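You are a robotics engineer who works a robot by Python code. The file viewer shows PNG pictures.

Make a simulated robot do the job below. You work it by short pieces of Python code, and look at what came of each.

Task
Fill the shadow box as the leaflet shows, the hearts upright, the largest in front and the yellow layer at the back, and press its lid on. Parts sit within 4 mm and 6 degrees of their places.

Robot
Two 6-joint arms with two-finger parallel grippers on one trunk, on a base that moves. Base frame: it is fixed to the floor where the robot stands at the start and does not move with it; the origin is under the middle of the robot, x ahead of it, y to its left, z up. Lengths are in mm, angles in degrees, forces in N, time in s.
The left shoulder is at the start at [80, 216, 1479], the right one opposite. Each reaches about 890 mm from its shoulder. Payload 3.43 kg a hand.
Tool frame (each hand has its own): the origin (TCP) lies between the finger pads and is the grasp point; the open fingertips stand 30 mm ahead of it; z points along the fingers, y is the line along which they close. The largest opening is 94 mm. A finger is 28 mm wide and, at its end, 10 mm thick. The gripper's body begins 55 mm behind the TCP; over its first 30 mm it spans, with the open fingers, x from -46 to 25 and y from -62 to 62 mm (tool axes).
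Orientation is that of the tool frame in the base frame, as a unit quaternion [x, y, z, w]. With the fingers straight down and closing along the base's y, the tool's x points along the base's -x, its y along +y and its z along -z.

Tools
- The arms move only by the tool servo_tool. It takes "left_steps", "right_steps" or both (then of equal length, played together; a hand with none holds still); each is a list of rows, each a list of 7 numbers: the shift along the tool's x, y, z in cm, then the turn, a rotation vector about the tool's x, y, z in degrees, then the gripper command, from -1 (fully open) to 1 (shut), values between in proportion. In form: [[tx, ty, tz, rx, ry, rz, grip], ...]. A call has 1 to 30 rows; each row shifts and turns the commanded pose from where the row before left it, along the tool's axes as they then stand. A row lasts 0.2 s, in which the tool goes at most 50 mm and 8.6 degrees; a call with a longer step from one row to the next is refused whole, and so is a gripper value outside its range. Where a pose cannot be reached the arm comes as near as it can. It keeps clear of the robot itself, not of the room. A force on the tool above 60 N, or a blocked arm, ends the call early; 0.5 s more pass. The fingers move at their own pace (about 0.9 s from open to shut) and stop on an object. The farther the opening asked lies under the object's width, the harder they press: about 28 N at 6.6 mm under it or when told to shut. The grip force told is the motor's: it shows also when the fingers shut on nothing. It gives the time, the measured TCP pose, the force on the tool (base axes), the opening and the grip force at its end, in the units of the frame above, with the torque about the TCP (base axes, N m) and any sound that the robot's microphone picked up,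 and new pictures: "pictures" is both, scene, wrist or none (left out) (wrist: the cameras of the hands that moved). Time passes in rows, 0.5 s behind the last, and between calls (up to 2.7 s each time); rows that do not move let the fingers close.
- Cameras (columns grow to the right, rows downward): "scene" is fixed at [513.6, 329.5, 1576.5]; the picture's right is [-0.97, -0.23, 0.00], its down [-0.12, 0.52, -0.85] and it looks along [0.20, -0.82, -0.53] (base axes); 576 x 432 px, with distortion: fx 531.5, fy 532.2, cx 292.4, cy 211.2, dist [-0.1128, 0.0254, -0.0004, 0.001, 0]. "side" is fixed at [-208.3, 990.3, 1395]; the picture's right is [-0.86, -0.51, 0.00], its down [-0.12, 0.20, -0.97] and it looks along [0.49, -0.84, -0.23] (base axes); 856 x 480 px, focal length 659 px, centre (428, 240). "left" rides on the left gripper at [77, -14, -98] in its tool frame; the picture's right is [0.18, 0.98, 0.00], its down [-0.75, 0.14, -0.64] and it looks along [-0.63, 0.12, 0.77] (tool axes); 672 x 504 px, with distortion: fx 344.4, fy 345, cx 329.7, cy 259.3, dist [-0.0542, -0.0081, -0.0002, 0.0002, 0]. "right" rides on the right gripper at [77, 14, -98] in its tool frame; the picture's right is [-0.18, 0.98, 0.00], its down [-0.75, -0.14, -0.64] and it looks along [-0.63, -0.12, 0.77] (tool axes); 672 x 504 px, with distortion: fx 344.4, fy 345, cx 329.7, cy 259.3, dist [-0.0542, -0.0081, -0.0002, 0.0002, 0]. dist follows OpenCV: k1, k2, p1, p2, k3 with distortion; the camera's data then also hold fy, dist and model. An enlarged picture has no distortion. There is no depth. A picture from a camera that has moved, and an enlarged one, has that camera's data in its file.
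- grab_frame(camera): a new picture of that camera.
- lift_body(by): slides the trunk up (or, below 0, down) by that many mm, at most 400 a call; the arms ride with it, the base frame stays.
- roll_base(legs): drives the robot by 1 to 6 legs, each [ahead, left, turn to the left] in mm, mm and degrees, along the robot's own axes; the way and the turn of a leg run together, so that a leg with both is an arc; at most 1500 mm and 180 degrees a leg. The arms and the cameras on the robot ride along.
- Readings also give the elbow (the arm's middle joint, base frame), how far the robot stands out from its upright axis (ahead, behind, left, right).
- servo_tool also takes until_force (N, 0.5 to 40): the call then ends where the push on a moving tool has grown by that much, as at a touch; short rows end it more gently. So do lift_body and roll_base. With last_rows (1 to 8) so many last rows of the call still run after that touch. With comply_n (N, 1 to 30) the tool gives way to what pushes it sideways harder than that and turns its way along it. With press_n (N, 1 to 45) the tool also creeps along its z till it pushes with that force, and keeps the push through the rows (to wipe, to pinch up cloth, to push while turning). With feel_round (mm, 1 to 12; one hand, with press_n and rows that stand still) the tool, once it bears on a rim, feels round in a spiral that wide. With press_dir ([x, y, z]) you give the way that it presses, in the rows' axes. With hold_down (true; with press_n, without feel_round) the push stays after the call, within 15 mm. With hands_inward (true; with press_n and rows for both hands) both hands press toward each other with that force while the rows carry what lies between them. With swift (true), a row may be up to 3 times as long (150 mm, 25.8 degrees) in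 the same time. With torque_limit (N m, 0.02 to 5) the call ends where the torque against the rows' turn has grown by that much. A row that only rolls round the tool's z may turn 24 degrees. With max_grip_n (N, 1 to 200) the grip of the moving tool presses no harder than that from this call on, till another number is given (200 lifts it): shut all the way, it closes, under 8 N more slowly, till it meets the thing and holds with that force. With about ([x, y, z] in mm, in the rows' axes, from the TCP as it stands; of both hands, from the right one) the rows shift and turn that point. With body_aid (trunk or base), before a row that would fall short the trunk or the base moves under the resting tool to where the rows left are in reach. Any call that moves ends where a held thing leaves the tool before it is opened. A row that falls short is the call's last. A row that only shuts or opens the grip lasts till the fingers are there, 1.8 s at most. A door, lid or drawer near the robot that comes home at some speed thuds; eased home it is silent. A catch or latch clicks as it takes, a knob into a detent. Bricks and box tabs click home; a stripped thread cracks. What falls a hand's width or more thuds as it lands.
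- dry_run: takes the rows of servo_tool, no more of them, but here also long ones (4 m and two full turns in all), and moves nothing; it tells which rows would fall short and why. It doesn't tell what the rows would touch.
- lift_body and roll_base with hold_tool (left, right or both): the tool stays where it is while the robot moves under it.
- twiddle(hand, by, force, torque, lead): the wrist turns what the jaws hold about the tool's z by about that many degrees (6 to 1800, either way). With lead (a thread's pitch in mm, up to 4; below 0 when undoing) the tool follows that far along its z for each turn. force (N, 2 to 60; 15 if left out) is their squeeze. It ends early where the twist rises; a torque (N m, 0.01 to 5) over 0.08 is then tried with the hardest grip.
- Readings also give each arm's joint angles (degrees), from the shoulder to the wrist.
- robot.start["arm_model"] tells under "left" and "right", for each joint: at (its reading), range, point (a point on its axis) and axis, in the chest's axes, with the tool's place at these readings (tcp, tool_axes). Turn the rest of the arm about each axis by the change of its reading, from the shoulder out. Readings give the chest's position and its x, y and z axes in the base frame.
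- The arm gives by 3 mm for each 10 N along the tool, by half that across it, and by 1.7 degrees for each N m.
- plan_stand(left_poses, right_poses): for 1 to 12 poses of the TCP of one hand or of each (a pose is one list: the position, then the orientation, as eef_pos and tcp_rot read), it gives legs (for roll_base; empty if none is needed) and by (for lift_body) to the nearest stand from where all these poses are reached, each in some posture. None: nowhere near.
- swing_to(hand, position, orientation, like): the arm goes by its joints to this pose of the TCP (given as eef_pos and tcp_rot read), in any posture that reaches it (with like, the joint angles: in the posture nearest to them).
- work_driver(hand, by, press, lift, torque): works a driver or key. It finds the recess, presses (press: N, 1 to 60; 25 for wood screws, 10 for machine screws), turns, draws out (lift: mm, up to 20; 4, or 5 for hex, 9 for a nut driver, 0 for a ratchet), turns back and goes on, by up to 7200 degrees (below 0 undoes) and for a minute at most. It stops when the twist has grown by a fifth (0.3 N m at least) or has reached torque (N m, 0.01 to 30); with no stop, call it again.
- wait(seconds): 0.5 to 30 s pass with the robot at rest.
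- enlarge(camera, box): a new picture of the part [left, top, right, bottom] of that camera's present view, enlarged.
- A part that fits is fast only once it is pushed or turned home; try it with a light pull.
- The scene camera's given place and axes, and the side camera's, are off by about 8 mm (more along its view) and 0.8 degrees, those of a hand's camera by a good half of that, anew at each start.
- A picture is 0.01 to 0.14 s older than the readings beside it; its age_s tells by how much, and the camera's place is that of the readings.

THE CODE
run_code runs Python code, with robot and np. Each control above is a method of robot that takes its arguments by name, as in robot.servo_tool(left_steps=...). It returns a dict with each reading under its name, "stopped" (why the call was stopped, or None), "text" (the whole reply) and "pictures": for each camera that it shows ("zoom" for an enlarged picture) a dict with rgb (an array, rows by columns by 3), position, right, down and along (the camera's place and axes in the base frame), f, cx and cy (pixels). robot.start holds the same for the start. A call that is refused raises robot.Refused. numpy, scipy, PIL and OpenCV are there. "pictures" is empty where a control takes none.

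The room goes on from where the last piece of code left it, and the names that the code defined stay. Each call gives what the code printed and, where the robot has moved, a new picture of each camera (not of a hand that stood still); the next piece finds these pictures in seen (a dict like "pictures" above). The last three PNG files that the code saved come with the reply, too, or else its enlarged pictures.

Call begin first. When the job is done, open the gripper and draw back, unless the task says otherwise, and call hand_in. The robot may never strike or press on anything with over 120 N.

Request:
begin()

```text
The code runs in /workdir/runs/start0.
time: 0.0
left_eef_pos: [524.3, -96.4, 1092.2]
left_tcp_rot: [-0.001, 1.0, -0.001, 0.0]
left_force: [0.3, 0.5, 0.1]
left_moment: [0.02, -0.01, 0.0]
left_gripper_width: 94.0
left_gripper_force: 0.1
left_joint angles: [-35.1, 34.6, 0.0, 79.5, 0.0, -114.1, 35.1]
left_elbow: [274.9, 79.7, 1201.0]
right_eef_pos: [324.3, -446.5, 999.7]
right_tcp_rot: [0.0, 1.0, 0.0, -0.001]
right_force: [1.0, 0.0, 0.3]
right_moment: [0.01, -0.02, 0.02]
right_gripper_width: 94.1
right_gripper_force: 0.0
right_joint angles: [43.5, -1.3, 0.0, 114.1, 0.0, -112.8, -43.5]
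right_elbow: [102.1, -236.6, 1116.6]
trunk travel left (down, up): [-811.0, 29.0]
robot x, y, heading: [-1.1, 0.5, 0.2]
stands out: [577.0, 407.0, 370.0, 509.0]
chest position: [-1.0, -0.1, 1478.7]
chest axes: [[1.0, 0.0, -0.0002], [0.0, 1.0, 0.0001], [0.0002, -0.0001, 1.0]]
at 0 s; pictures: scene, right, left, side
```

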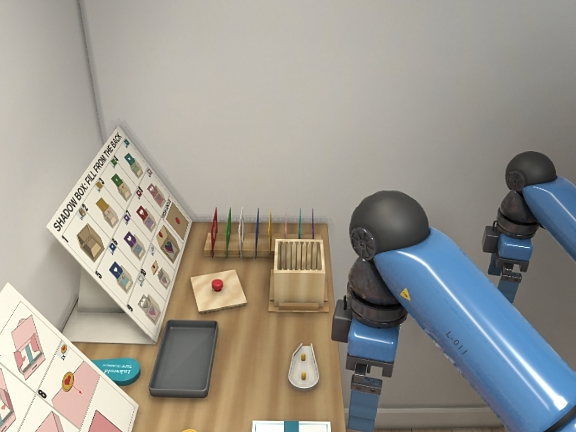

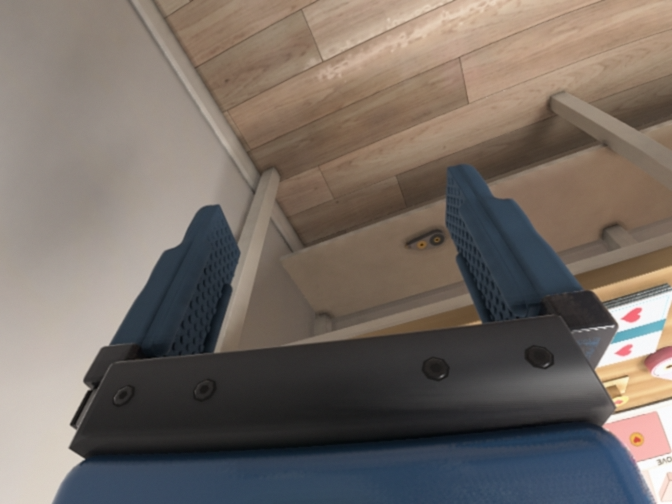

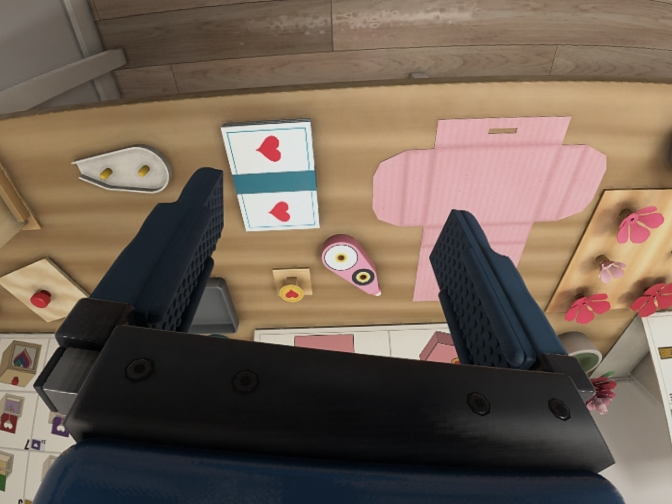

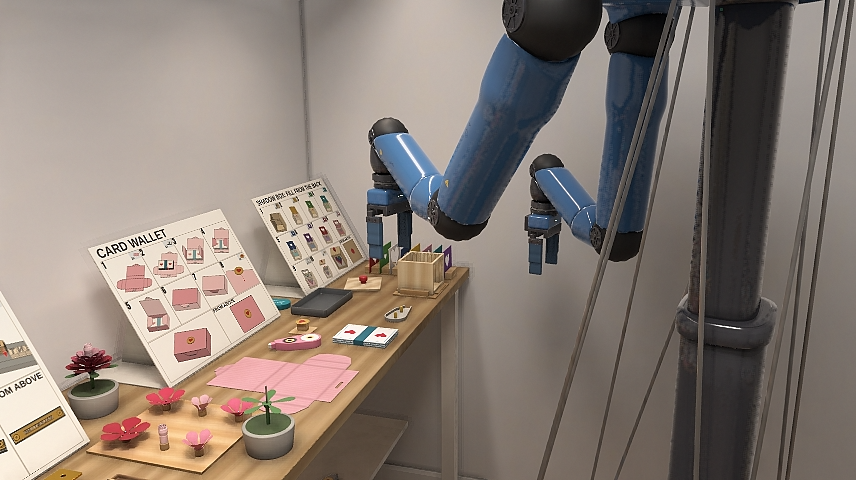

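```python
from PIL import Image
import numpy as np, cv2
print(robot.start.keys())
print(robot.start['arm_model'])
r=robot.enlarge(camera='scene', box=[40,115,200,345])
print(r['text'])
r=robot.enlarge(camera='scene', box=[185,190,345,320])
r=robot.enlarge(camera='side', box=[245,170,375,300])
```

```text
dict_keys(['stopped', 'text', 'time', 'left_eef_pos', 'left_tcp_rot', 'left_force', 'left_moment', 'left_gripper_width', 'left_gripper_force', 'left_joint angles', 'left_elbow', 'right_eef_pos', 'right_tcp_rot', 'right_force', 'right_moment', 'right_gripper_width', 'right_gripper_force', 'right_joint angles', 'right_elbow', 'trunk travel left (down, up)', 'robot x, y, heading', 'stands out', 'chest position', 'chest axes', 'pictures', 'arm_model'])
{'left': {'at': [-35.07, 34.6, 0.0, 79.53, 0.0, -114.13, 35.07], 'range': [[-107.0, 107.0], [-66.0, 124.0], [0.0, 0.0], [2.0, 147.0], [-164.0, 164.0], [-115.0, 115.0], [-172.0, 172.0]], 'point': [[79.7, 215.8, 102.1], [79.7, 215.8, 0.2], [130.3, 180.3, -89.3], [273.2, 80.0, -277.0], [361.4, 18.0, -269.3], [522.7, -95.2, -180.9], [522.7, -95.2, -250.9]], 'axis': [[-0.0002, 0.0001, 1.0], [-0.5745, -0.8185, 0.0], [0.0, 0.0, 0.0], [-0.5745, -0.8185, 0.0], [-0.7469, 0.5243, -0.4091], [-0.5745, -0.8185, -0.0001], [-0.0003, 0.0001, 1.0]], 'slides': [False, False, False, False, False, False, False], 'tcp': [522.8, -95.2, -385.9], 'tool_axes': [[-1.0, 0.0, -0.0003], [0.0, 1.0, -0.0001], [0.0003, -0.0001, -1.0]]}, 'right': {'at': [43.5, -1.29, 0.0, 114.06, -0.01, -112.77, -43.51], 'range': [[-107.0, 107.0], [-66.0, 124.0], [0.0, 0.0], [2.0, 147.0], [-164.0, 164.0], [-115.0, 115.0], [-172.0, 172.0]], 'point': [[79.7, -215.4, 102.1], [79.7, -215.5, 0.3], [78.0, -213.8, -108.5], [100.7, -235.4, -362.9], [179.1, -309.7, -357.7], [323.5, -446.8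, -274.0], [323.5, -446.8, -344.0]], 'axis': [[0.0002, -0.0001, -1.0], [-0.6884, -0.7253, -0.0001], [0.0, 0.0, 0.0], [-0.6884, -0.7253, -0.0001], [0.6687, -0.6347, 0.3873], [-0.6885, -0.7253, 0.0001], [0.0001, -0.0003, -1.0]], 'slides': [False, False, False, False, False, False, False], 'tcp': [323.5, -446.8, -479.0], 'tool_axes': [[-1.0, -0.0001, -0.0001], [-0.0001, 1.0, -0.0003], [0.0001, -0.0003, -1.0]]}}
1.83 times; it has an f, cx and cy of its own
at 0 s; pictures: 002_zoom.png, 003_zoom.png, 004_zoom.png
```

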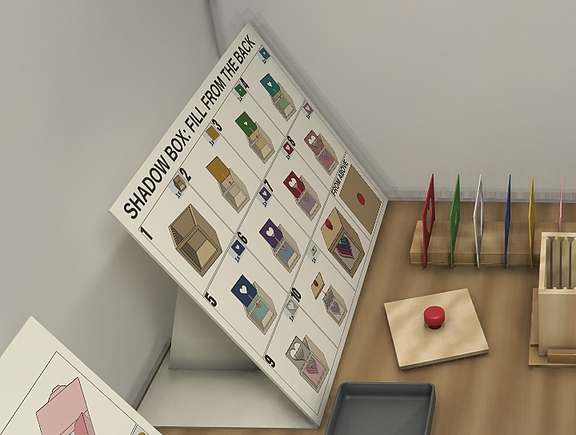

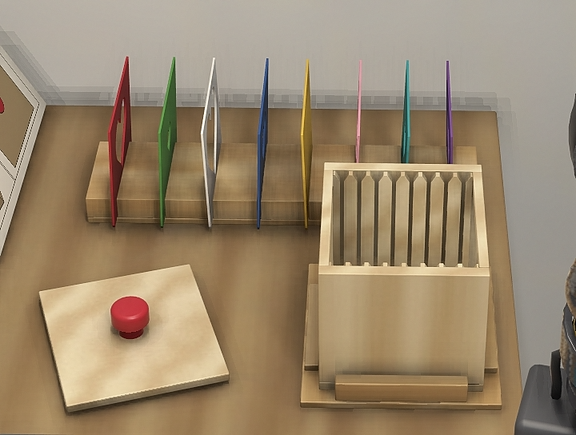

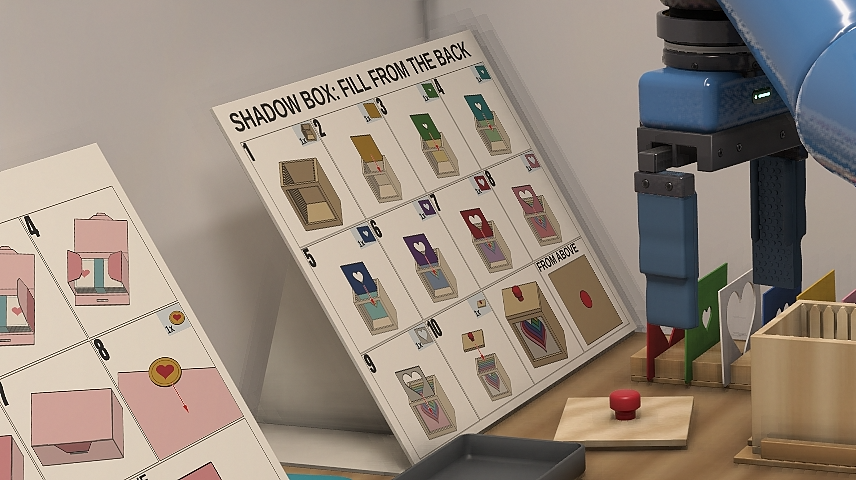

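```python
r=robot.enlarge(camera='side', box=[255,180,345,240])
r=robot.enlarge(camera='side', box=[280,230,375,295])
r=robot.enlarge(camera='side', box=[355,230,475,305])
print({k:v for k,v in r['pictures']['zoom'].items() if k!='rgb'})
```

```text
{'position': array([-208.3,  990.3, 1395. ]), 'right': array([-0.8621, -0.5067,  0.    ]), 'down': array([-0.1156,  0.1967, -0.9736]), 'along': array([ 0.4934, -0.8394, -0.2281]), 'f': 4220.1, 'cx': 511.2, 'cy': 64.0, 'age_s': 0.065}
at 0 s; pictures: 005_zoom.png, 006_zoom.png, 007_zoom.png
```

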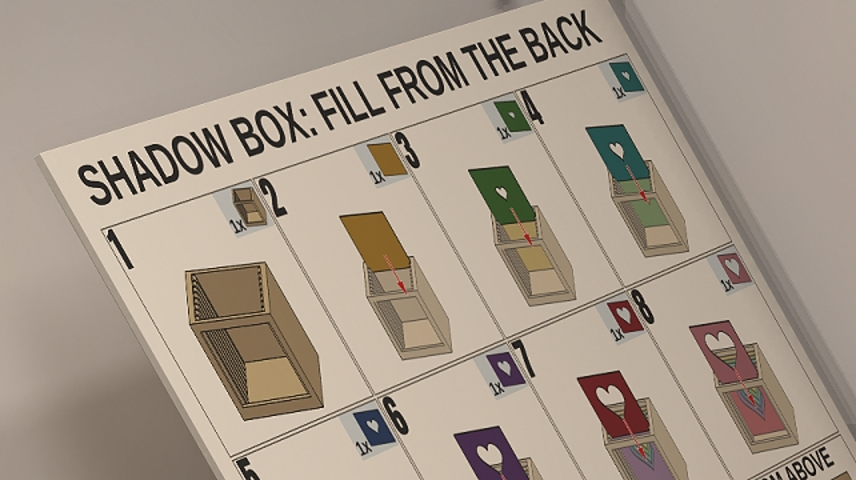

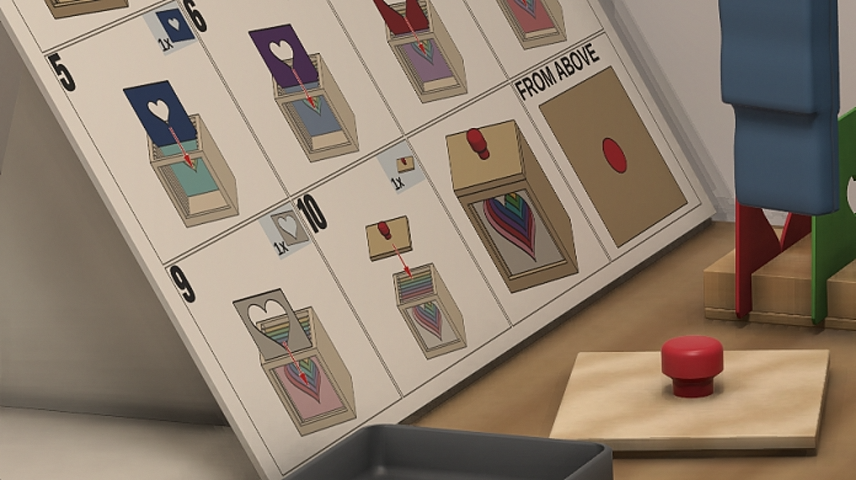

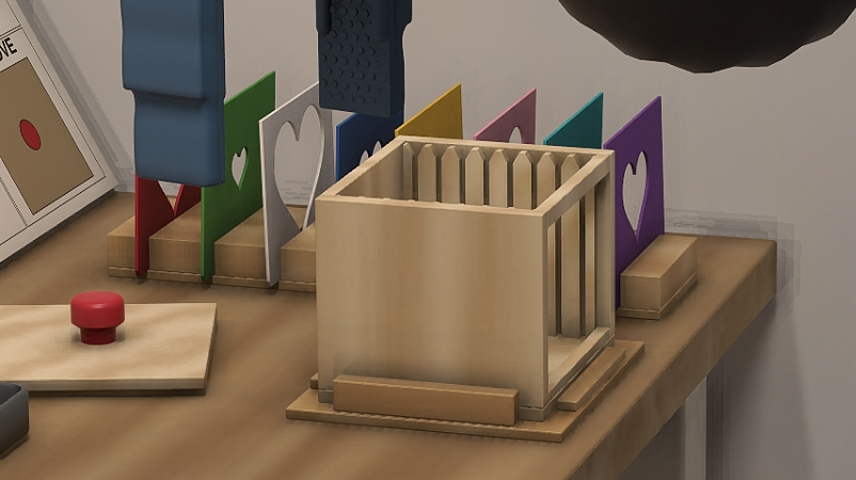

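```python
from scipy.spatial.transform import Rotation as Rot
import os
def ray(c,u,v):
    d=c.get('dist')
    fx=c['f']; fy=c.get('fy',fx)
    if d is not None and np.any(np.array(d)!=0):
        K=np.array([[fx,0,c['cx']],[0,fy,c['cy']],[0,0,1]])
        p=cv2.undistortPointsIter(np.array([[[u,v]]],float),K,np.array(d,float),None,None,(3,100,1e-10))[0,0]
    else: p=[(u-c['cx'])/fx,(v-c['cy'])/fy]
    r=p[0]*np.array(c['right'])+p[1]*np.array(c['down'])+np.array(c['along'])
    return np.array(c['position'],float), r/np.linalg.norm(r)
def proj(c,P):
    P=np.atleast_2d(np.array(P,float))-np.array(c['position'])
    Pc=np.stack([P@np.array(c['right']),P@np.array(c['down']),P@np.array(c['along'])],1)
    fx=c['f']; fy=c.get('fy',fx)
    K=np.array([[fx,0,c['cx']],[0,fy,c['cy']],[0,0,1]])
    d=c.get('dist'); d=np.zeros(5) if d is None else np.array(d,float)
    return cv2.projectPoints(Pc,np.zeros(3),np.zeros(3),K,d)[0][:,0]
def tri(obs):
    A=np.zeros((3,3));b=np.zeros(3);rs=[]
    for c,u,v in obs:
        o,d=ray(c,u,v);M=np.eye(3)-np.outer(d,d);A+=M;b+=M@o;rs.append((o,M))
    P=np.linalg.solve(A,b)
    return P,[round(float(np.linalg.norm(M@(P-o))),1) for o,M in rs]
def onz(c,u,v,z):
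    o,d=ray(c,u,v);return o+d*(z-o[2])/d[2]
def onplane(c,u,v,p,n):
    o,d=ray(c,u,v);return o+d*((np.array(p)-o)@np.array(n))/(d@np.array(n))
np.set_printoptions(precision=2,suppress=True,linewidth=150)
zside=r['pictures']['zoom']
zsc=robot.enlarge(camera='scene', box=[185,190,345,320])['pictures']['zoom']
print({k:v for k,v in zsc.items() if k!='rgb'})
print({k:v for k,v in robot.start['pictures']['left'].items() if k!='rgb'})
pts={'box +x+y':((320,267),(316,199)),'box -x+y':((490,268),(541,215)),'box -x-y':((481,164),(614,151)),'box +x-y':((324,163),(402,137)),
'knob top':((130,311),(97,299)),'lid -x+y':((229,375),(207,380)),'lid -x-y':((190,265),(217,304)),
'purple far top':((447,61),(660,96)),'teal far top':((408,60),(602,92)),'yel far top':((308,60),(461,84)),'green far top':((174,57),(275,71)),
'green near top':((162,141),(201,119)),'white near top':((203,138),(260,121)),'table corner':((497,112),(777,240)),'base corner':((501,403),(563,435))}
for k,(a,b) in pts.items():
    print(k,*tri([(zsc,*a),(zside,*b)]))
```

```text
{'position': array([ 513.6,  329.5, 1576.5]), 'right': array([-0.97, -0.23,  0.  ]), 'down': array([-0.12,  0.52, -0.85]), 'along': array([ 0.2 , -0.82, -0.53]), 'f': 1765.4, 'cx': 380.4, 'cy': 70.5, 'age_s': 0.064}
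{'position': array([ 447. , -110.5, 1192. ]), 'right': array([-0.18,  0.98,  0.  ]), 'down': array([0.75, 0.14, 0.64]), 'along': array([ 0.63,  0.12, -0.77]), 'f': 344.4, 'cx': 329.7, 'cy': 259.3, 'fy': 345.0, 'dist': array([-0.05, -0.01, -0.  ,  0.  ,  0.  ]), 'model': 'radial', 'age_s': 0.04}
box +x+y [ 735.54 -450.73  932.76] [1.3, 1.3]
box -x+y [ 638.66 -472.23  933.75] [1.7, 1.7]
box -x-y [ 662.41 -574.97  934.49] [3.1, 3.1]
box +x-y [ 759.66 -555.17  932.82] [3.2, 3.2]
knob top [ 860.99 -462.32  866.76] [2.7, 2.7]
lid -x+y [ 791.33 -444.69  844.73] [3.5, 3.5]
lid -x-y [ 848.64 -537.88  847.02] [2.6, 2.6]
purple far top [ 710.72 -705.63  925.67] [3.6, 3.6]
teal far top [ 737.66 -698.9   926.14] [3.0, 3.0]
yel far top [ 806.3  -684.    924.99] [2.8, 2.8]
green far top [ 899.43 -665.21  924.63] [2.0, 2.0]
green near top [ 871.7  -561.87  926.35] [2.0, 2.0]
white near top [ 846.84 -572.68  925.9 ] [2.5, 2.5]
table corner [ 684.52 -776.72  841.65] [4.3, 4.3]
base corner [ 625.26 -463.4   841.49] [4.2, 4.2]
at 0 s; pictures: 008_zoom.png
```

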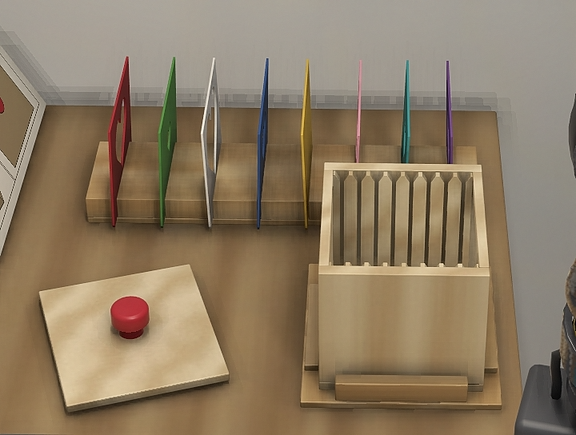

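```python
S={'r':robot.start}
G={'left':-1.0,'right':-1.0}
def upd(r):
    if 'right_eef_pos' in r or 'left_eef_pos' in r:
        d=dict(S['r']); d.update(r); S['r']=d
    return r
def pose(h):
    r=S['r']; return np.array(r[h+'_eef_pos'],float), Rot.from_quat(r[h+'_tcp_rot']).as_matrix()
def Rdown(hd):
    a=np.radians(hd); x=np.array([np.cos(a),np.sin(a),0]); z=np.array([0,0,-1.]); return np.stack([x,np.cross(z,x),z],1)
def rows_to(p0,R0,p1,R1,g,step=40,astep=7.5,nmin=1):
    rv=Rot.from_matrix(R0.T@R1).as_rotvec(degrees=True)
    n=int(max(nmin,np.ceil(np.linalg.norm(p1-p0)/step),np.ceil(np.linalg.norm(rv)/astep)))
    rows=[];R=R0.copy();dR=Rot.from_rotvec(rv/n,degrees=True).as_matrix()
    for i in range(n):
        rows.append([*(R.T@(p1-p0)/n/10),*(rv/n),g]); R=R@dR
    return [[float(x) for x in r] for r in rows]
def brief(h,r=None):
    r=r or S['r']; p,R=pose(h)
    print(h,'p',p,'x',np.round(R[:,0],3).tolist(),'z',np.round(R[:,2],3).tolist(),'F',r.get(h+'_force'),'w',r.get(h+'_gripper_width'),'gf',r.get(h+'_gripper_force'),'stop',r.get('stopped'))
def goto(h,p,R=None,g=None,step=40,astep=7.5,quiet=False,**kw):
    p0,R0=pose(h)
    if R is None:R=R0
    if g is not None:G[h]=g
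    rows=rows_to(p0,R0,np.array(p,float),R,G[h],step,astep)
    for i in range(0,len(rows),30):
        r=upd(robot.servo_tool(**{h+'_steps':rows[i:i+30]},**kw))
        if r['stopped']: break
    if not quiet: brief(h,r)
    return r
def dry(h,p,R=None):
    p0,R0=pose(h)
    if R is None:R=R0
    rows=rows_to(p0,R0,np.array(p,float),R,G[h],80,15)
    return robot.dry_run(**{h+'_steps':rows})['text']
print(dry('left',[450,330,1060],Rdown(180)))
print(dry('right',[520,-330,1070],Rdown(180)))
TH=np.radians(12.8);U=np.array([np.cos(TH),np.sin(TH),0]);V=np.array([-np.sin(TH),np.cos(TH),0])
def B(u,v,z): return u*U+v*V+np.array([0,0,z])
def T(p): p=np.array(p); return np.array([p@U,p@V,p[2]])
q=Rot.from_matrix(Rdown(102.8)).as_quat().tolist()
ps=[[*B(u,v,z).tolist(),*q] for (u,v) in [(538,-790),(730,-790),(533,-654),(738,-640)] for z in (940,1050)]
print(robot.plan_stand(right_poses=ps)['text'])
print(robot.plan_stand(left_poses=ps)['text'])
```

```text
left hand would fall short: row 1, 2, 3, 4, 5, 6 (row 1: joint 5 at its end (1 is at the shoulder); short by 55.0 mm and 0.0 degrees; no clear posture reaches the last pose from here; it does with the base -100.0 mm ahead and 0.0 to the left; it does with the tool turned by [11.0, -11.0, 0.0] degrees about the base axes; with body_aid the robot looks for a place from which the rows are in reach)
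right hand would fall short: row 1, 2, 3 (row 1: joint 5 at its end (1 is at the shoulder); short by 20.0 mm and 0.0 degrees; no clear posture reaches the last pose from here; it does with the base -71.0 mm ahead and 71.0 to the left; it does with the tool turned by [11.0, -11.0, 0.0] degrees about the base axes; with body_aid the robot looks for a place from which the rows are in reach)
legs: None
by: None
legs: None
by: None
at 0 s; pictures: scene, side
```

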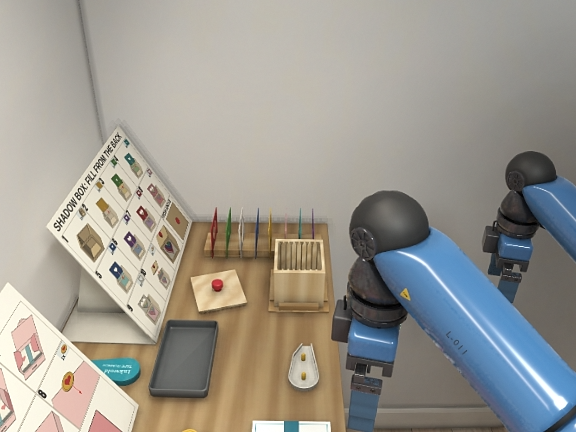

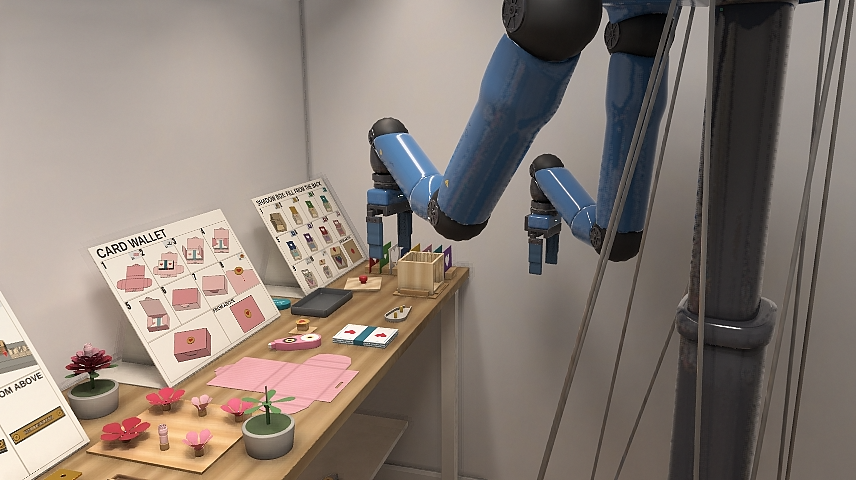

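```python
from scipy.optimize import least_squares
AM=robot.start['arm_model']
def fk(h,q):
    m=AM[h];Rm=np.eye(3);t=np.zeros(3)
    for i in range(7):
        ax=np.array(m['axis'][i]);
        if np.linalg.norm(ax)<0.5: continue
        Ri=Rot.from_rotvec(ax/np.linalg.norm(ax)*np.radians(q[i]-m['at'][i])).as_matrix();p=np.array(m['point'][i])
        t=t+Rm@(p-Ri@p);Rm=Rm@Ri
    return Rm@np.array(m['tcp'])+t, Rm@np.array(m['tool_axes']).T
idx=[0,1,3,4,5,6]
def ik(h,p,R,q0=None,margin=0):
    m=AM[h];q0=np.array(q0 if q0 is not None else m['at'],float)
    lo=np.array([m['range'][i][0] for i in idx])+margin;hi=np.array([m['range'][i][1] for i in idx])-margin
    def f(x):
        q=np.zeros(7);q[idx]=x;pp,RR=fk(h,q)
        return np.r_[pp-p,5*Rot.from_matrix(RR@R.T).as_rotvec(degrees=True)]
    s=least_squares(f,np.clip(q0[idx],lo+1e-3,hi-1e-3),bounds=(lo,hi));q=np.zeros(7);q[idx]=s.x
    return q,np.linalg.norm(s.fun)
for dz in [-600,-570,-540,-510,-480,-450,-420,-390,-360,-330,-300]:
    ok=[rad for rad in range(250,720,10) if ik('right',np.array([79.7+rad,-215.5,dz]),Rdown(90),margin=1)[1]<1]
    print(dz,ok[0] if ok else None,ok[-1] if ok else None)
print(ik('right',np.array([79.7+450,-215.5-100,-500]),Rdown(90)))
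```

```text
-600 250 550
-570 250 570
-540 250 590
-510 250 610
-480 250 620
-450 440 630
-420 500 650
-390 540 650
-360 570 660
-330 600 670
-300 620 670
(array([  12.53,   17.37,    0.  ,   86.36,    0.01, -103.75,   77.47]), np.float64(3.1572962546377766e-13))
at 0 s; pictures: none, as the robot has not moved
```

```python
r=goto('left',[515,-90,1060],Rdown(180))
r=goto('left',[370,20,990],Rdown(180))
r=goto('left',[330,250,990],Rdown(180))
r=goto('right',[370,-330,998],Rdown(180))
print(r['text'])
```

```text
left p [ 513.8  -89.  1061.3] x [-1.0, -0.002, 0.0] z [0.0, -0.002, -1.0] F [-0.3, 0.3, 0.0] w 94.0 gf 0.1 stop None
left p [369.4  22.  989.8] x [-1.0, -0.0, -0.004] z [0.004, -0.002, -1.0] F [-0.2, 0.4, 0.2] w 94.0 gf 0.1 stop None
left p [332.4 249.3 991. ] x [-1.0, 0.002, 0.004] z [-0.004, 0.004, -1.0] F [0.3, 0.1, -0.3] w 94.0 gf 0.0 stop None
right p [ 368.1 -330.5  998.6] x [-1.0, 0.0, 0.002] z [-0.002, 0.0, -1.0] F [0.9, -0.3, 0.0] w 94.1 gf 0.1 stop None
time: 5.4
left_eef_pos: [332.9, 249.3, 990.9]
left_tcp_rot: [0.0, 1.0, 0.005, -0.001]
left_force: [0.3, -0.2, 1.2]
left_moment: [0.01, 0.01, -0.02]
left_gripper_width: 94.0
left_gripper_force: 0.0
left_joint angles: [6.9, -14.4, 0.0, 125.1, -0.6, -110.8, -7.2]
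left_elbow: [24.9, 211.5, 1119.3]
right_eef_pos: [368.1, -330.5, 998.6]
right_tcp_rot: [0.0, 1.0, 0.0, -0.001]
right_force: [0.9, -0.3, 0.0]
right_moment: [-0.02, 0.01, 0.0]
right_gripper_width: 94.1
right_gripper_force: 0.1
right_joint angles: [21.8, -5.2, 0.0, 117.8, -0.1, -112.6, -21.8]
right_elbow: [87.3, -218.3, 1114.6]
right joints allow a turn about the tool's z of: [190.0, -150.0]
trunk travel left (down, up): [-811.0, 29.0]
robot x, y, heading: [-1.1, 0.5, 0.2]
stands out: [419.0, 407.0, 370.0, 394.0]
chest position: [-0.8, -0.0, 1480.1]
chest axes: [[1.0, 0.0, -0.0001], [0.0, 1.0, -0.0002], [0.0001, 0.0002, 1.0]]
at 5 s; pictures: scene, right, left, side
```

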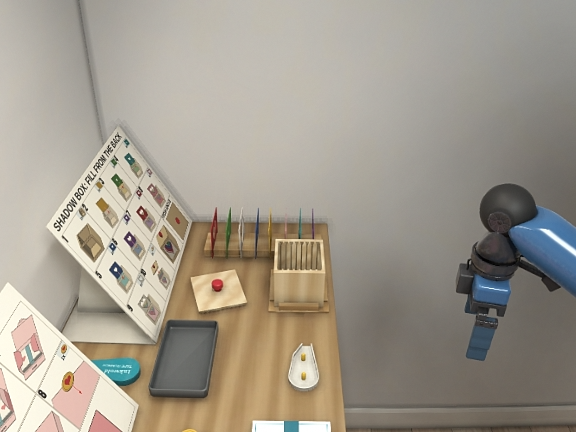

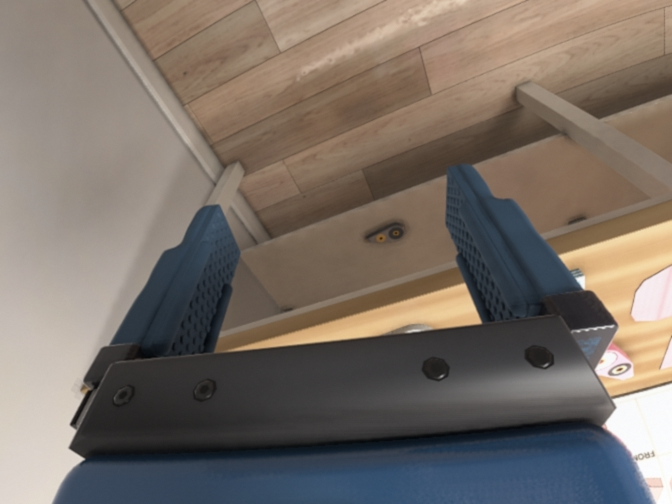

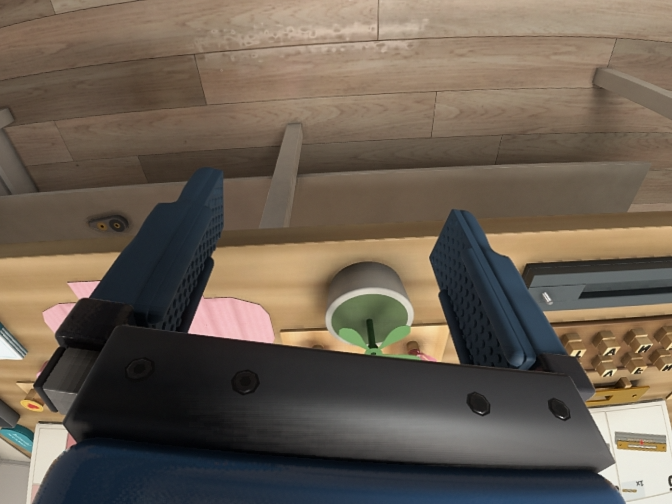

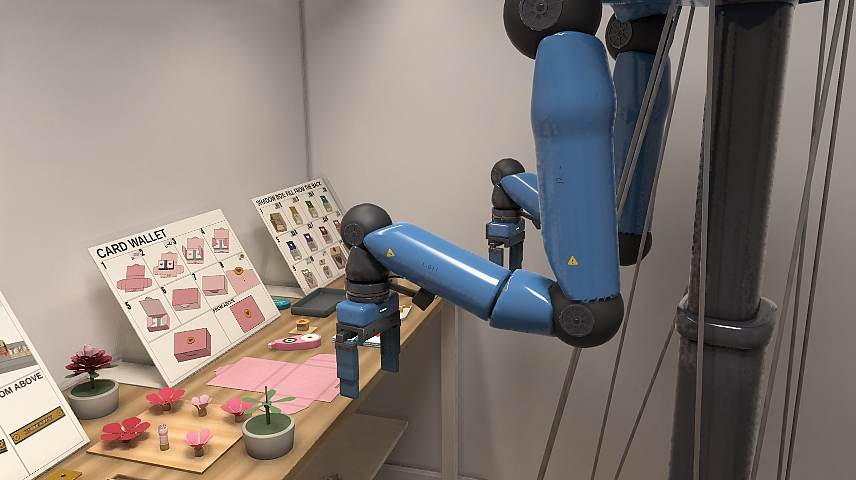

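```python
c=seen['scene']
for uv in [(360,429),(450,428),(550,427)]: print('wall',T(onz(c,*uv,0)))
c=seen['right']
for uv in [(150,75),(200,140),(240,165),(527,85)]: print('r',T(onz(c,*uv,0)))
c=seen['left']
for uv in [(293,125),(600,70)]: print('l',T(onz(c,*uv,0)))
c=seen['scene']
for uv in [(328,224),(335,320),(344,420)]: print('edge',T(onz(c,*uv,840)))
```

```text
wall [ 355.95 -905.64    0.  ]
wall [  44.97 -906.61    0.  ]
wall [-309.   -900.93   -0.  ]
r [ 199.99 -947.61    0.  ]
r [ 425.33 -929.21    0.  ]
r [ 553.15 -856.11    0.  ]
r [666.25  69.67   0.  ]
l [660.27  52.18   0.  ]
l [517.21 979.17   0.  ]
edge [ 497.37 -904.84  840.  ]
edge [ 498.73 -562.24  840.  ]
edge [ 496.51 -329.6   840.  ]
at 5 s; pictures: none, as the robot has not moved
```

```python
r=upd(robot.roll_base(legs=[[0,0,12.7],[60,-385,0]]))
print(r['text'])
```

```text
time: 9.2
left_eef_pos: [413.7, -49.7, 991.0]
left_tcp_rot: [-0.108, 0.994, 0.004, -0.003]
left_force: [-0.1, -0.2, -1.0]
left_moment: [-0.01, -0.04, 0.0]
left_gripper_width: 94.0
left_gripper_force: 0.2
left_joint angles: [6.9, -14.3, 0.0, 125.0, -0.6, -110.8, -7.1]
left_elbow: [121.2, -150.1, 1120.4]
right_eef_pos: [571.9, -609.1, 997.9]
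right_tcp_rot: [-0.108, 0.994, 0.001, 0.001]
right_force: [-0.7, -0.1, -0.2]
right_moment: [0.01, -0.01, -0.02]
right_gripper_width: 94.1
right_gripper_force: 0.0
right_joint angles: [21.9, -5.2, 0.0, 117.8, 0.0, -112.6, -21.9]
right_elbow: [270.4, -556.7, 1115.8]
trunk travel left (down, up): [-811.0, 29.0]
robot x, y, heading: [143.1, -362.7, 12.6]
stands out: [420.0, 367.0, 354.0, 395.0]
chest position: [141.2, -364.6, 1478.9]
chest axes: [[0.9766, 0.2149, -0.0003], [-0.2149, 0.9766, 0.0012], [0.0006, -0.0011, 1.0]]
at 9 s; pictures: scene, right, left, side
```

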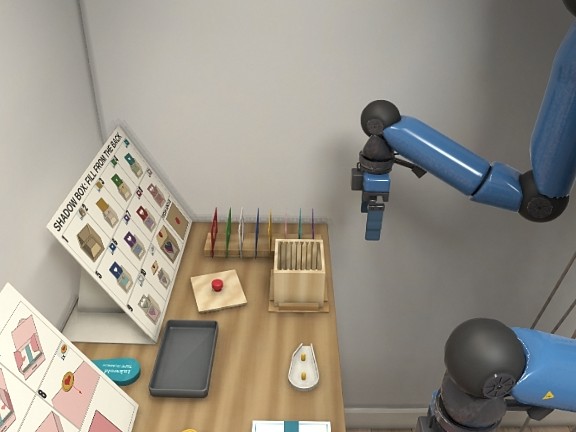

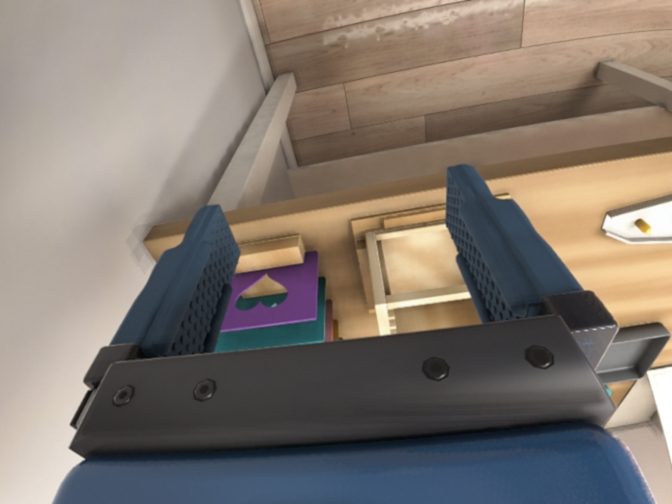

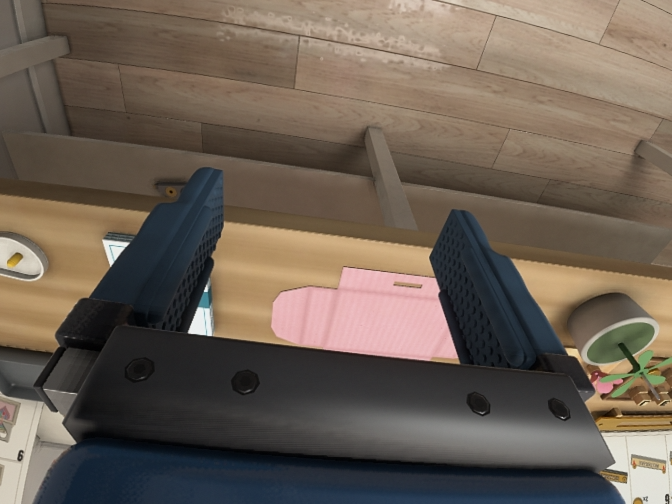

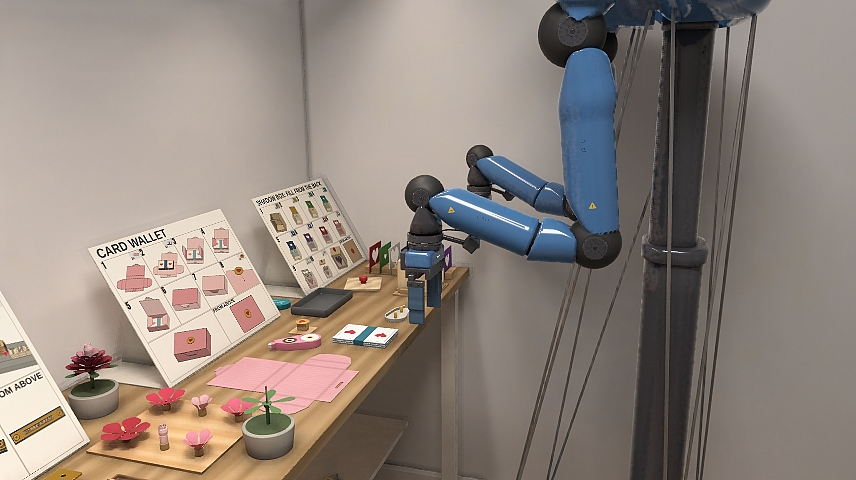

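```python
r=goto('left',B(300,70,990),Rdown(215))
r=goto('left',B(160,140,990),Rdown(250))
r=upd(robot.lift_body(by=25)); brief('right')
print(dry('right',B(565,-655,1045),Rdown(102.8)))
r=goto('right',B(500,-690,1025),Rdown(102.8))
r=goto('right',B(575,-655,1030),Rdown(102.8))
print(r['text'])
```

```text
left p [276.2 137.7 988.7] x [-0.82, -0.572, 0.001] z [0.001, -0.004, -1.0] F [1.1, 0.4, -0.3] w 94.0 gf 0.1 stop None
left p [121.8 171.1 992. ] x [-0.339, -0.941, -0.0] z [0.003, -0.0, -1.0] F [0.1, 0.3, 0.2] w 94.0 gf 0.0 stop None
right p [ 572.3 -608.1 1022. ] x [-0.977, -0.215, -0.002] z [0.002, 0.0, -1.0] F [-0.3, -0.7, -0.1] w 94.1 gf 0.0 stop None
every row is in reach
right p [ 642.3 -560.3 1025. ] x [-0.221, 0.975, -0.005] z [-0.002, -0.006, -1.0] F [0.6, 0.5, -0.1] w 94.1 gf 0.1 stop None
right p [ 705.8 -512.6 1030.8] x [-0.218, 0.976, 0.002] z [-0.004, 0.001, -1.0] F [-0.7, 0.2, 0.0] w 94.1 gf 0.1 stop None
time: 17.5
left_eef_pos: [122.2, 171.8, 1017.1]
left_tcp_rot: [-0.575, 0.818, 0.0, 0.0]
left_force: [0.7, -0.1, -0.6]
left_moment: [-0.02, 0.01, 0.02]
left_gripper_width: 94.0
left_gripper_force: 0.1
left_joint angles: [86.9, -5.6, 0.0, 117.5, 0.1, -111.9, -29.2]
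left_elbow: [173.4, -132.1, 1136.0]
right_eef_pos: [705.8, -512.6, 1030.8]
right_tcp_rot: [0.625, 0.78, -0.001, -0.002]
right_force: [-0.7, 0.2, 0.0]
right_moment: [-0.02, 0.0, 0.01]
right_gripper_width: 94.1
right_gripper_force: 0.1
right_joint angles: [6.8, 15.5, 0.0, 94.7, 0.2, -110.4, 83.0]
right_elbow: [398.6, -543.2, 1163.0]
right joints allow a turn about the tool's z of: [90.0, -250.0]
trunk travel left (down, up): [-836.0, 4.0]
robot x, y, heading: [143.0, -362.5, 12.6]
stands out: [581.0, 367.0, 573.0, 351.0]
chest position: [140.8, -363.4, 1500.5]
chest axes: [[0.9766, 0.215, 0.0001], [-0.215, 0.9766, 0.0], [-0.0001, 0.0, 1.0]]
at 17 s; pictures: scene, right, left, side
```

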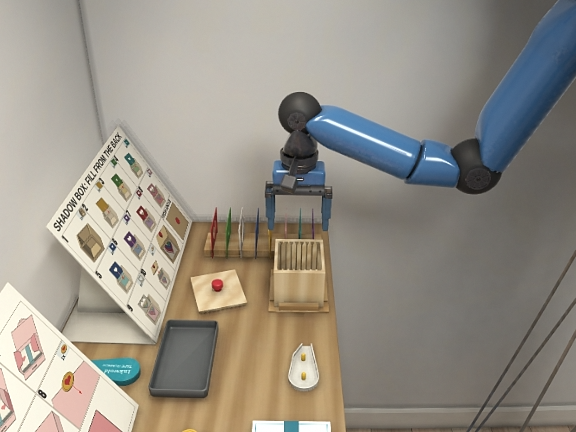

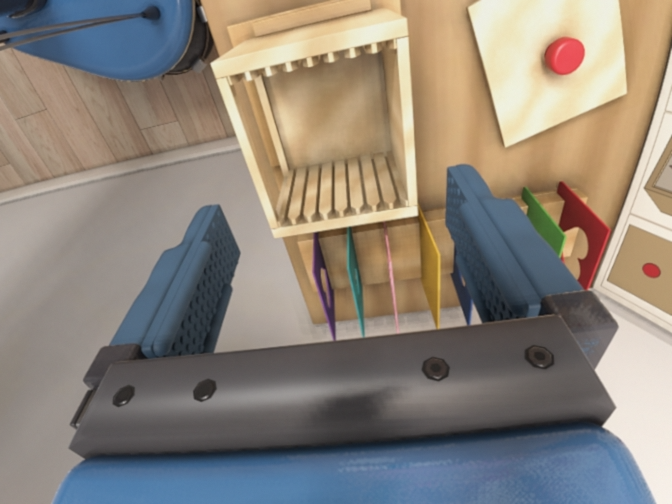

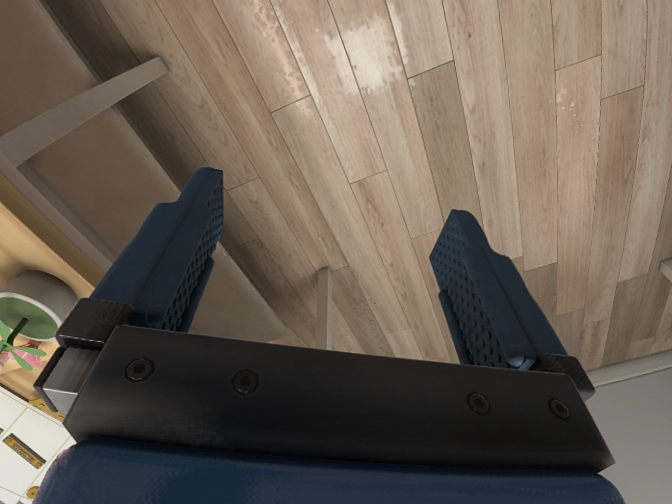

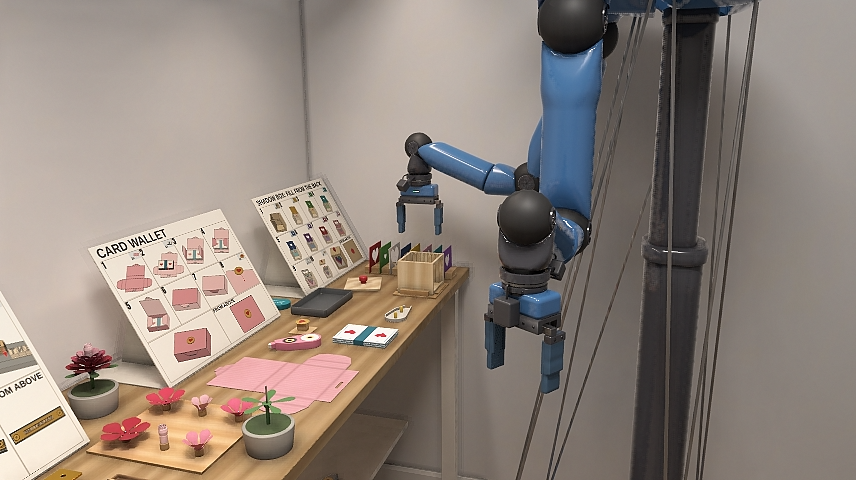

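```python
VW={}
def snap(name,cam,box=None,save=True):
    r=robot.enlarge(camera=cam,box=box) if box is not None else robot.grab_frame(camera=cam)
    c=dict(r['pictures']['zoom' if box is not None else cam]); c['cam']=cam
    if cam in('left','right'): c['tp'],c['tR']=pose(cam)
    c['w']=S['r'].get('right_gripper_width')
    VW[name]=c
    return c
c=snap('a0','right')
c=snap('a0z','right',[170,0,490,240])
print({k:v for k,v in c.items() if k!='rgb'})
print(c['tR'].T@(c['position']-c['tp']), c['tR'].T@c['along'])
c=snap('a0r','right',[280,180,480,350])
c=snap('sc0','scene',[250,170,350,320])
```

```text
{'position': array([ 703.8, -434.6, 1130.7]), 'right': array([ 1.  ,  0.04, -0.  ]), 'down': array([ 0.03, -0.77,  0.64]), 'along': array([ 0.02, -0.64, -0.77]), 'f': 685.0, 'cx': 335.4, 'cy': 543.7, 'age_s': 0.031, 'cam': 'right', 'tp': array([ 705.8, -512.6, 1030.8]), 'tR': array([[-0.22,  0.98, -0.  ],
       [ 0.98,  0.22,  0.  ],
       [ 0.  , -0.  , -1.  ]]), 'w': 94.1}
[ 76.75  14.65 -99.82] [-0.63 -0.12  0.77]
at 17 s; pictures: 029_zoom.png, 030_zoom.png, 031_zoom.png
```

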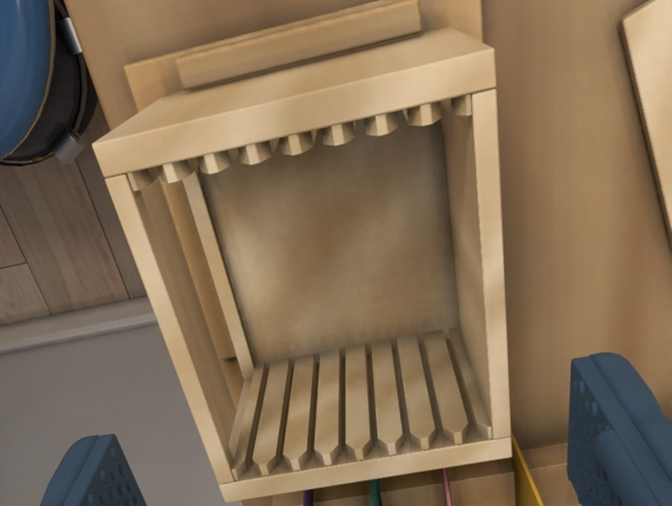

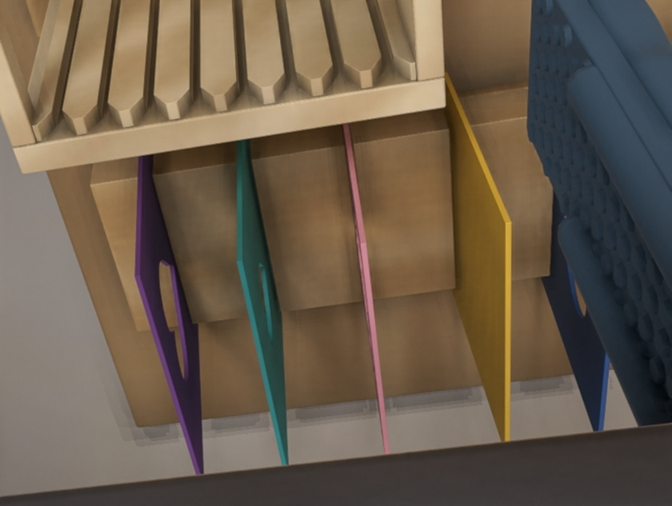

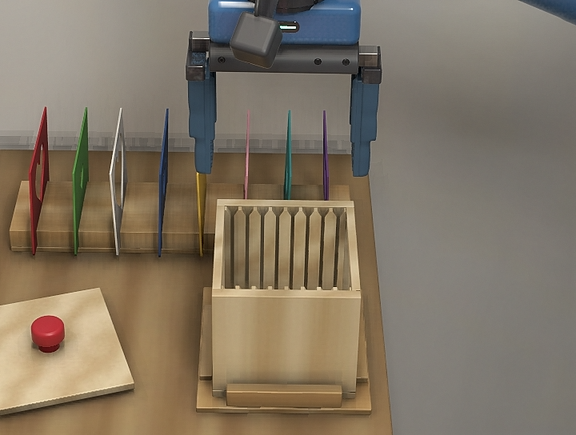

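```python
def settle(t=0.5):
    return upd(robot.wait(seconds=t))
def P_(name,pts,h='right'):
    return proj(VW[name],pts)
def boxfor(c,P,m=20,asp=672/504):
    uv=proj(c,P);lo=uv.min(0)-m;hi=uv.max(0)+m
    H,W=c['rgb'].shape[:2]
    w=max(hi[0]-lo[0],(hi[1]-lo[1])*W/H);hh=w*H/W;cx,cy=(lo+hi)/2
    w=min(w,W);hh=min(hh,H)
    x0=np.clip(cx-w/2,0,W-w);y0=np.clip(cy-hh/2,0,H-hh)
    return [int(x0),int(y0),int(x0+w),int(y0+hh)]
BOXC=np.array([B(618,-601,933),B(519,-601,933),B(519,-706,933),B(618,-706,933)])
r=settle(); brief('right')
c=snap('a0','right'); print(c['tR'].T@(c['position']-c['tp']), c['tR'].T@c['along'],c['tR'].T@c['right'])
r=settle(); brief('right')
c=snap('a0','right'); print(c['tR'].T@(c['position']-c['tp']), c['tR'].T@c['along'],c['tR'].T@c['right'])
c=snap('a0z','right',[170,0,490,240])
r=goto('right',B(570,-655,1030),Rdown(192.8)); settle(); brief('right')
c=snap('a1','right'); print(c['tR'].T@(c['position']-c['tp']), c['tR'].T@c['along'],c['tR'].T@c['right'])
c=snap('a1z','right',boxfor(c,BOXC))
```

```text
right p [ 706.  -512.7 1030.7] x [-0.218, 0.976, 0.002] z [-0.004, 0.001, -1.0] F [-0.2, -0.3, -1.0] w 94.1 gf 0.0 stop None
[ 76.77  14.55 -99.82] [-0.63 -0.12  0.77] [-0.18  0.98 -0.  ]
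right p [ 705.9 -512.8 1030.7] x [-0.218, 0.976, 0.002] z [-0.004, 0.001, -1.0] F [0.2, -0.8, -0.3] w 94.1 gf 0.0 stop None
[ 76.77  14.55 -99.82] [-0.63 -0.12  0.77] [-0.18  0.98 -0.  ]
right p [ 700.  -511.5 1028.5] x [-0.974, -0.227, -0.006] z [0.006, 0.001, -1.0] F [-0.2, -0.2, -0.3] w 94.1 gf 0.0 stop None
right p [ 699.9 -511.6 1028.1] x [-0.974, -0.224, -0.004] z [0.004, 0.002, -1.0] F [-0.1, -0.8, 0.0] w 94.1 gf 0.1 stop None
[ 76.61  15.02 -99.  ] [-0.63 -0.12  0.77] [-0.19  0.98 -0.  ]
at 22 s; pictures: scene, right, side, 036_zoom.png, 040_zoom.png
```

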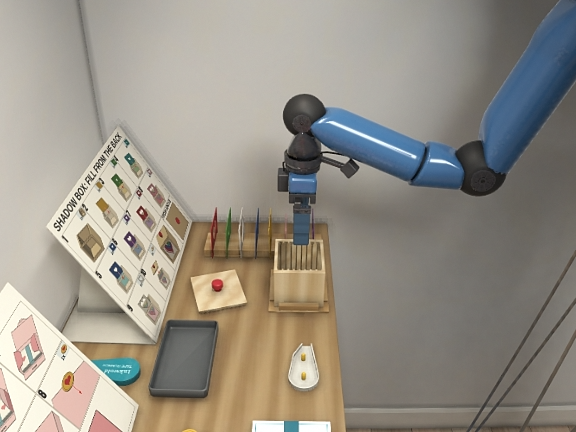

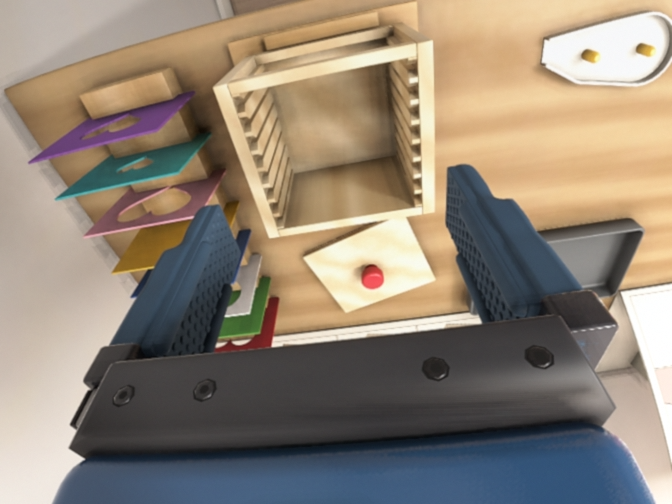

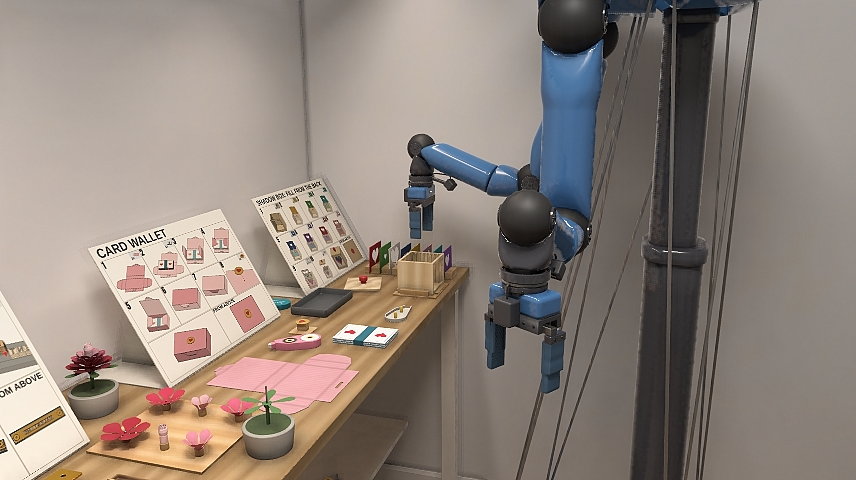

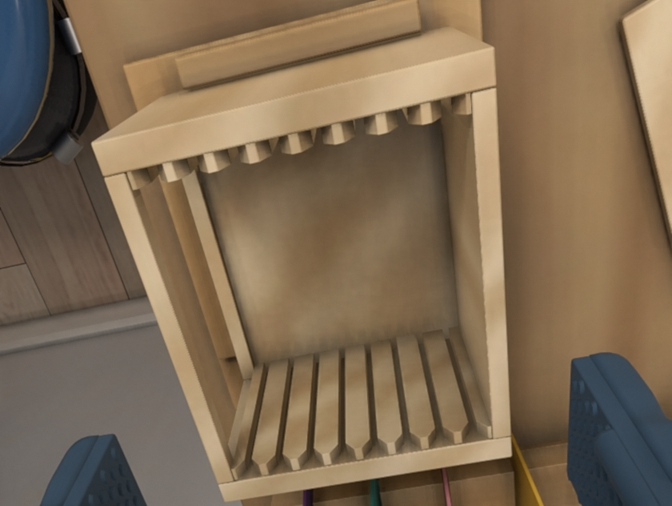

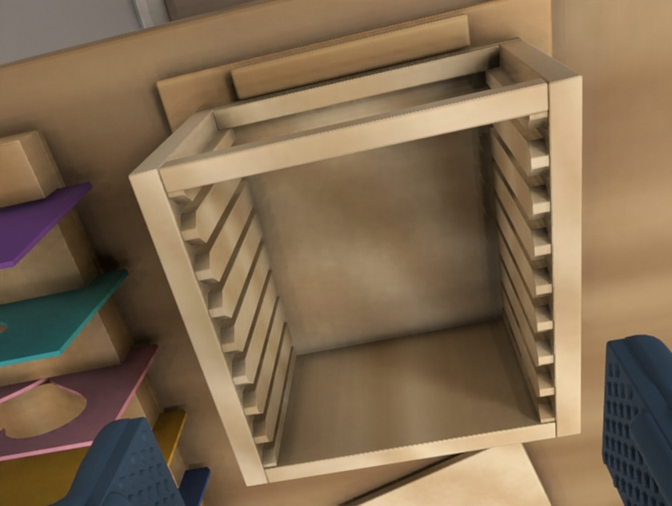

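```python
c=snap('a1r','right',[20,70,300,280])
r=goto('right',B(600,-690,1030),Rdown(145)); settle(); brief('right')
c=snap('a2','right'); c=snap('a2z','right',boxfor(c,BOXC))
r=goto('right',B(560,-690,1030),Rdown(60)); settle(); brief('right')
c=snap('a3','right'); c=snap('a3z','right',boxfor(c,BOXC))
```

```text
right p [ 738.1 -541.5 1030.6] x [-0.823, 0.569, 0.003] z [-0.001, 0.003, -1.0] F [0.0, 0.2, 0.4] w 94.1 gf 0.1 stop None
right p [ 738.3 -541.7 1032.3] x [-0.823, 0.569, 0.002] z [-0.002, 0.001, -1.0] F [-0.5, -0.5, 0.9] w 94.1 gf 0.1 stop None
right p [ 698.1 -547.3 1028.3] x [0.508, 0.862, -0.002] z [0.002, -0.003, -1.0] F [-0.1, 0.3, -0.4] w 94.1 gf 0.1 stop None
right p [ 698.2 -547.3 1028.3] x [0.504, 0.864, 0.0] z [0.0, 0.0, -1.0] F [0.8, 0.1, -1.2] w 94.1 gf 0.0 stop None
at 28 s; pictures: scene, right, side, 042_zoom.png, 046_zoom.png, 050_zoom.png
```

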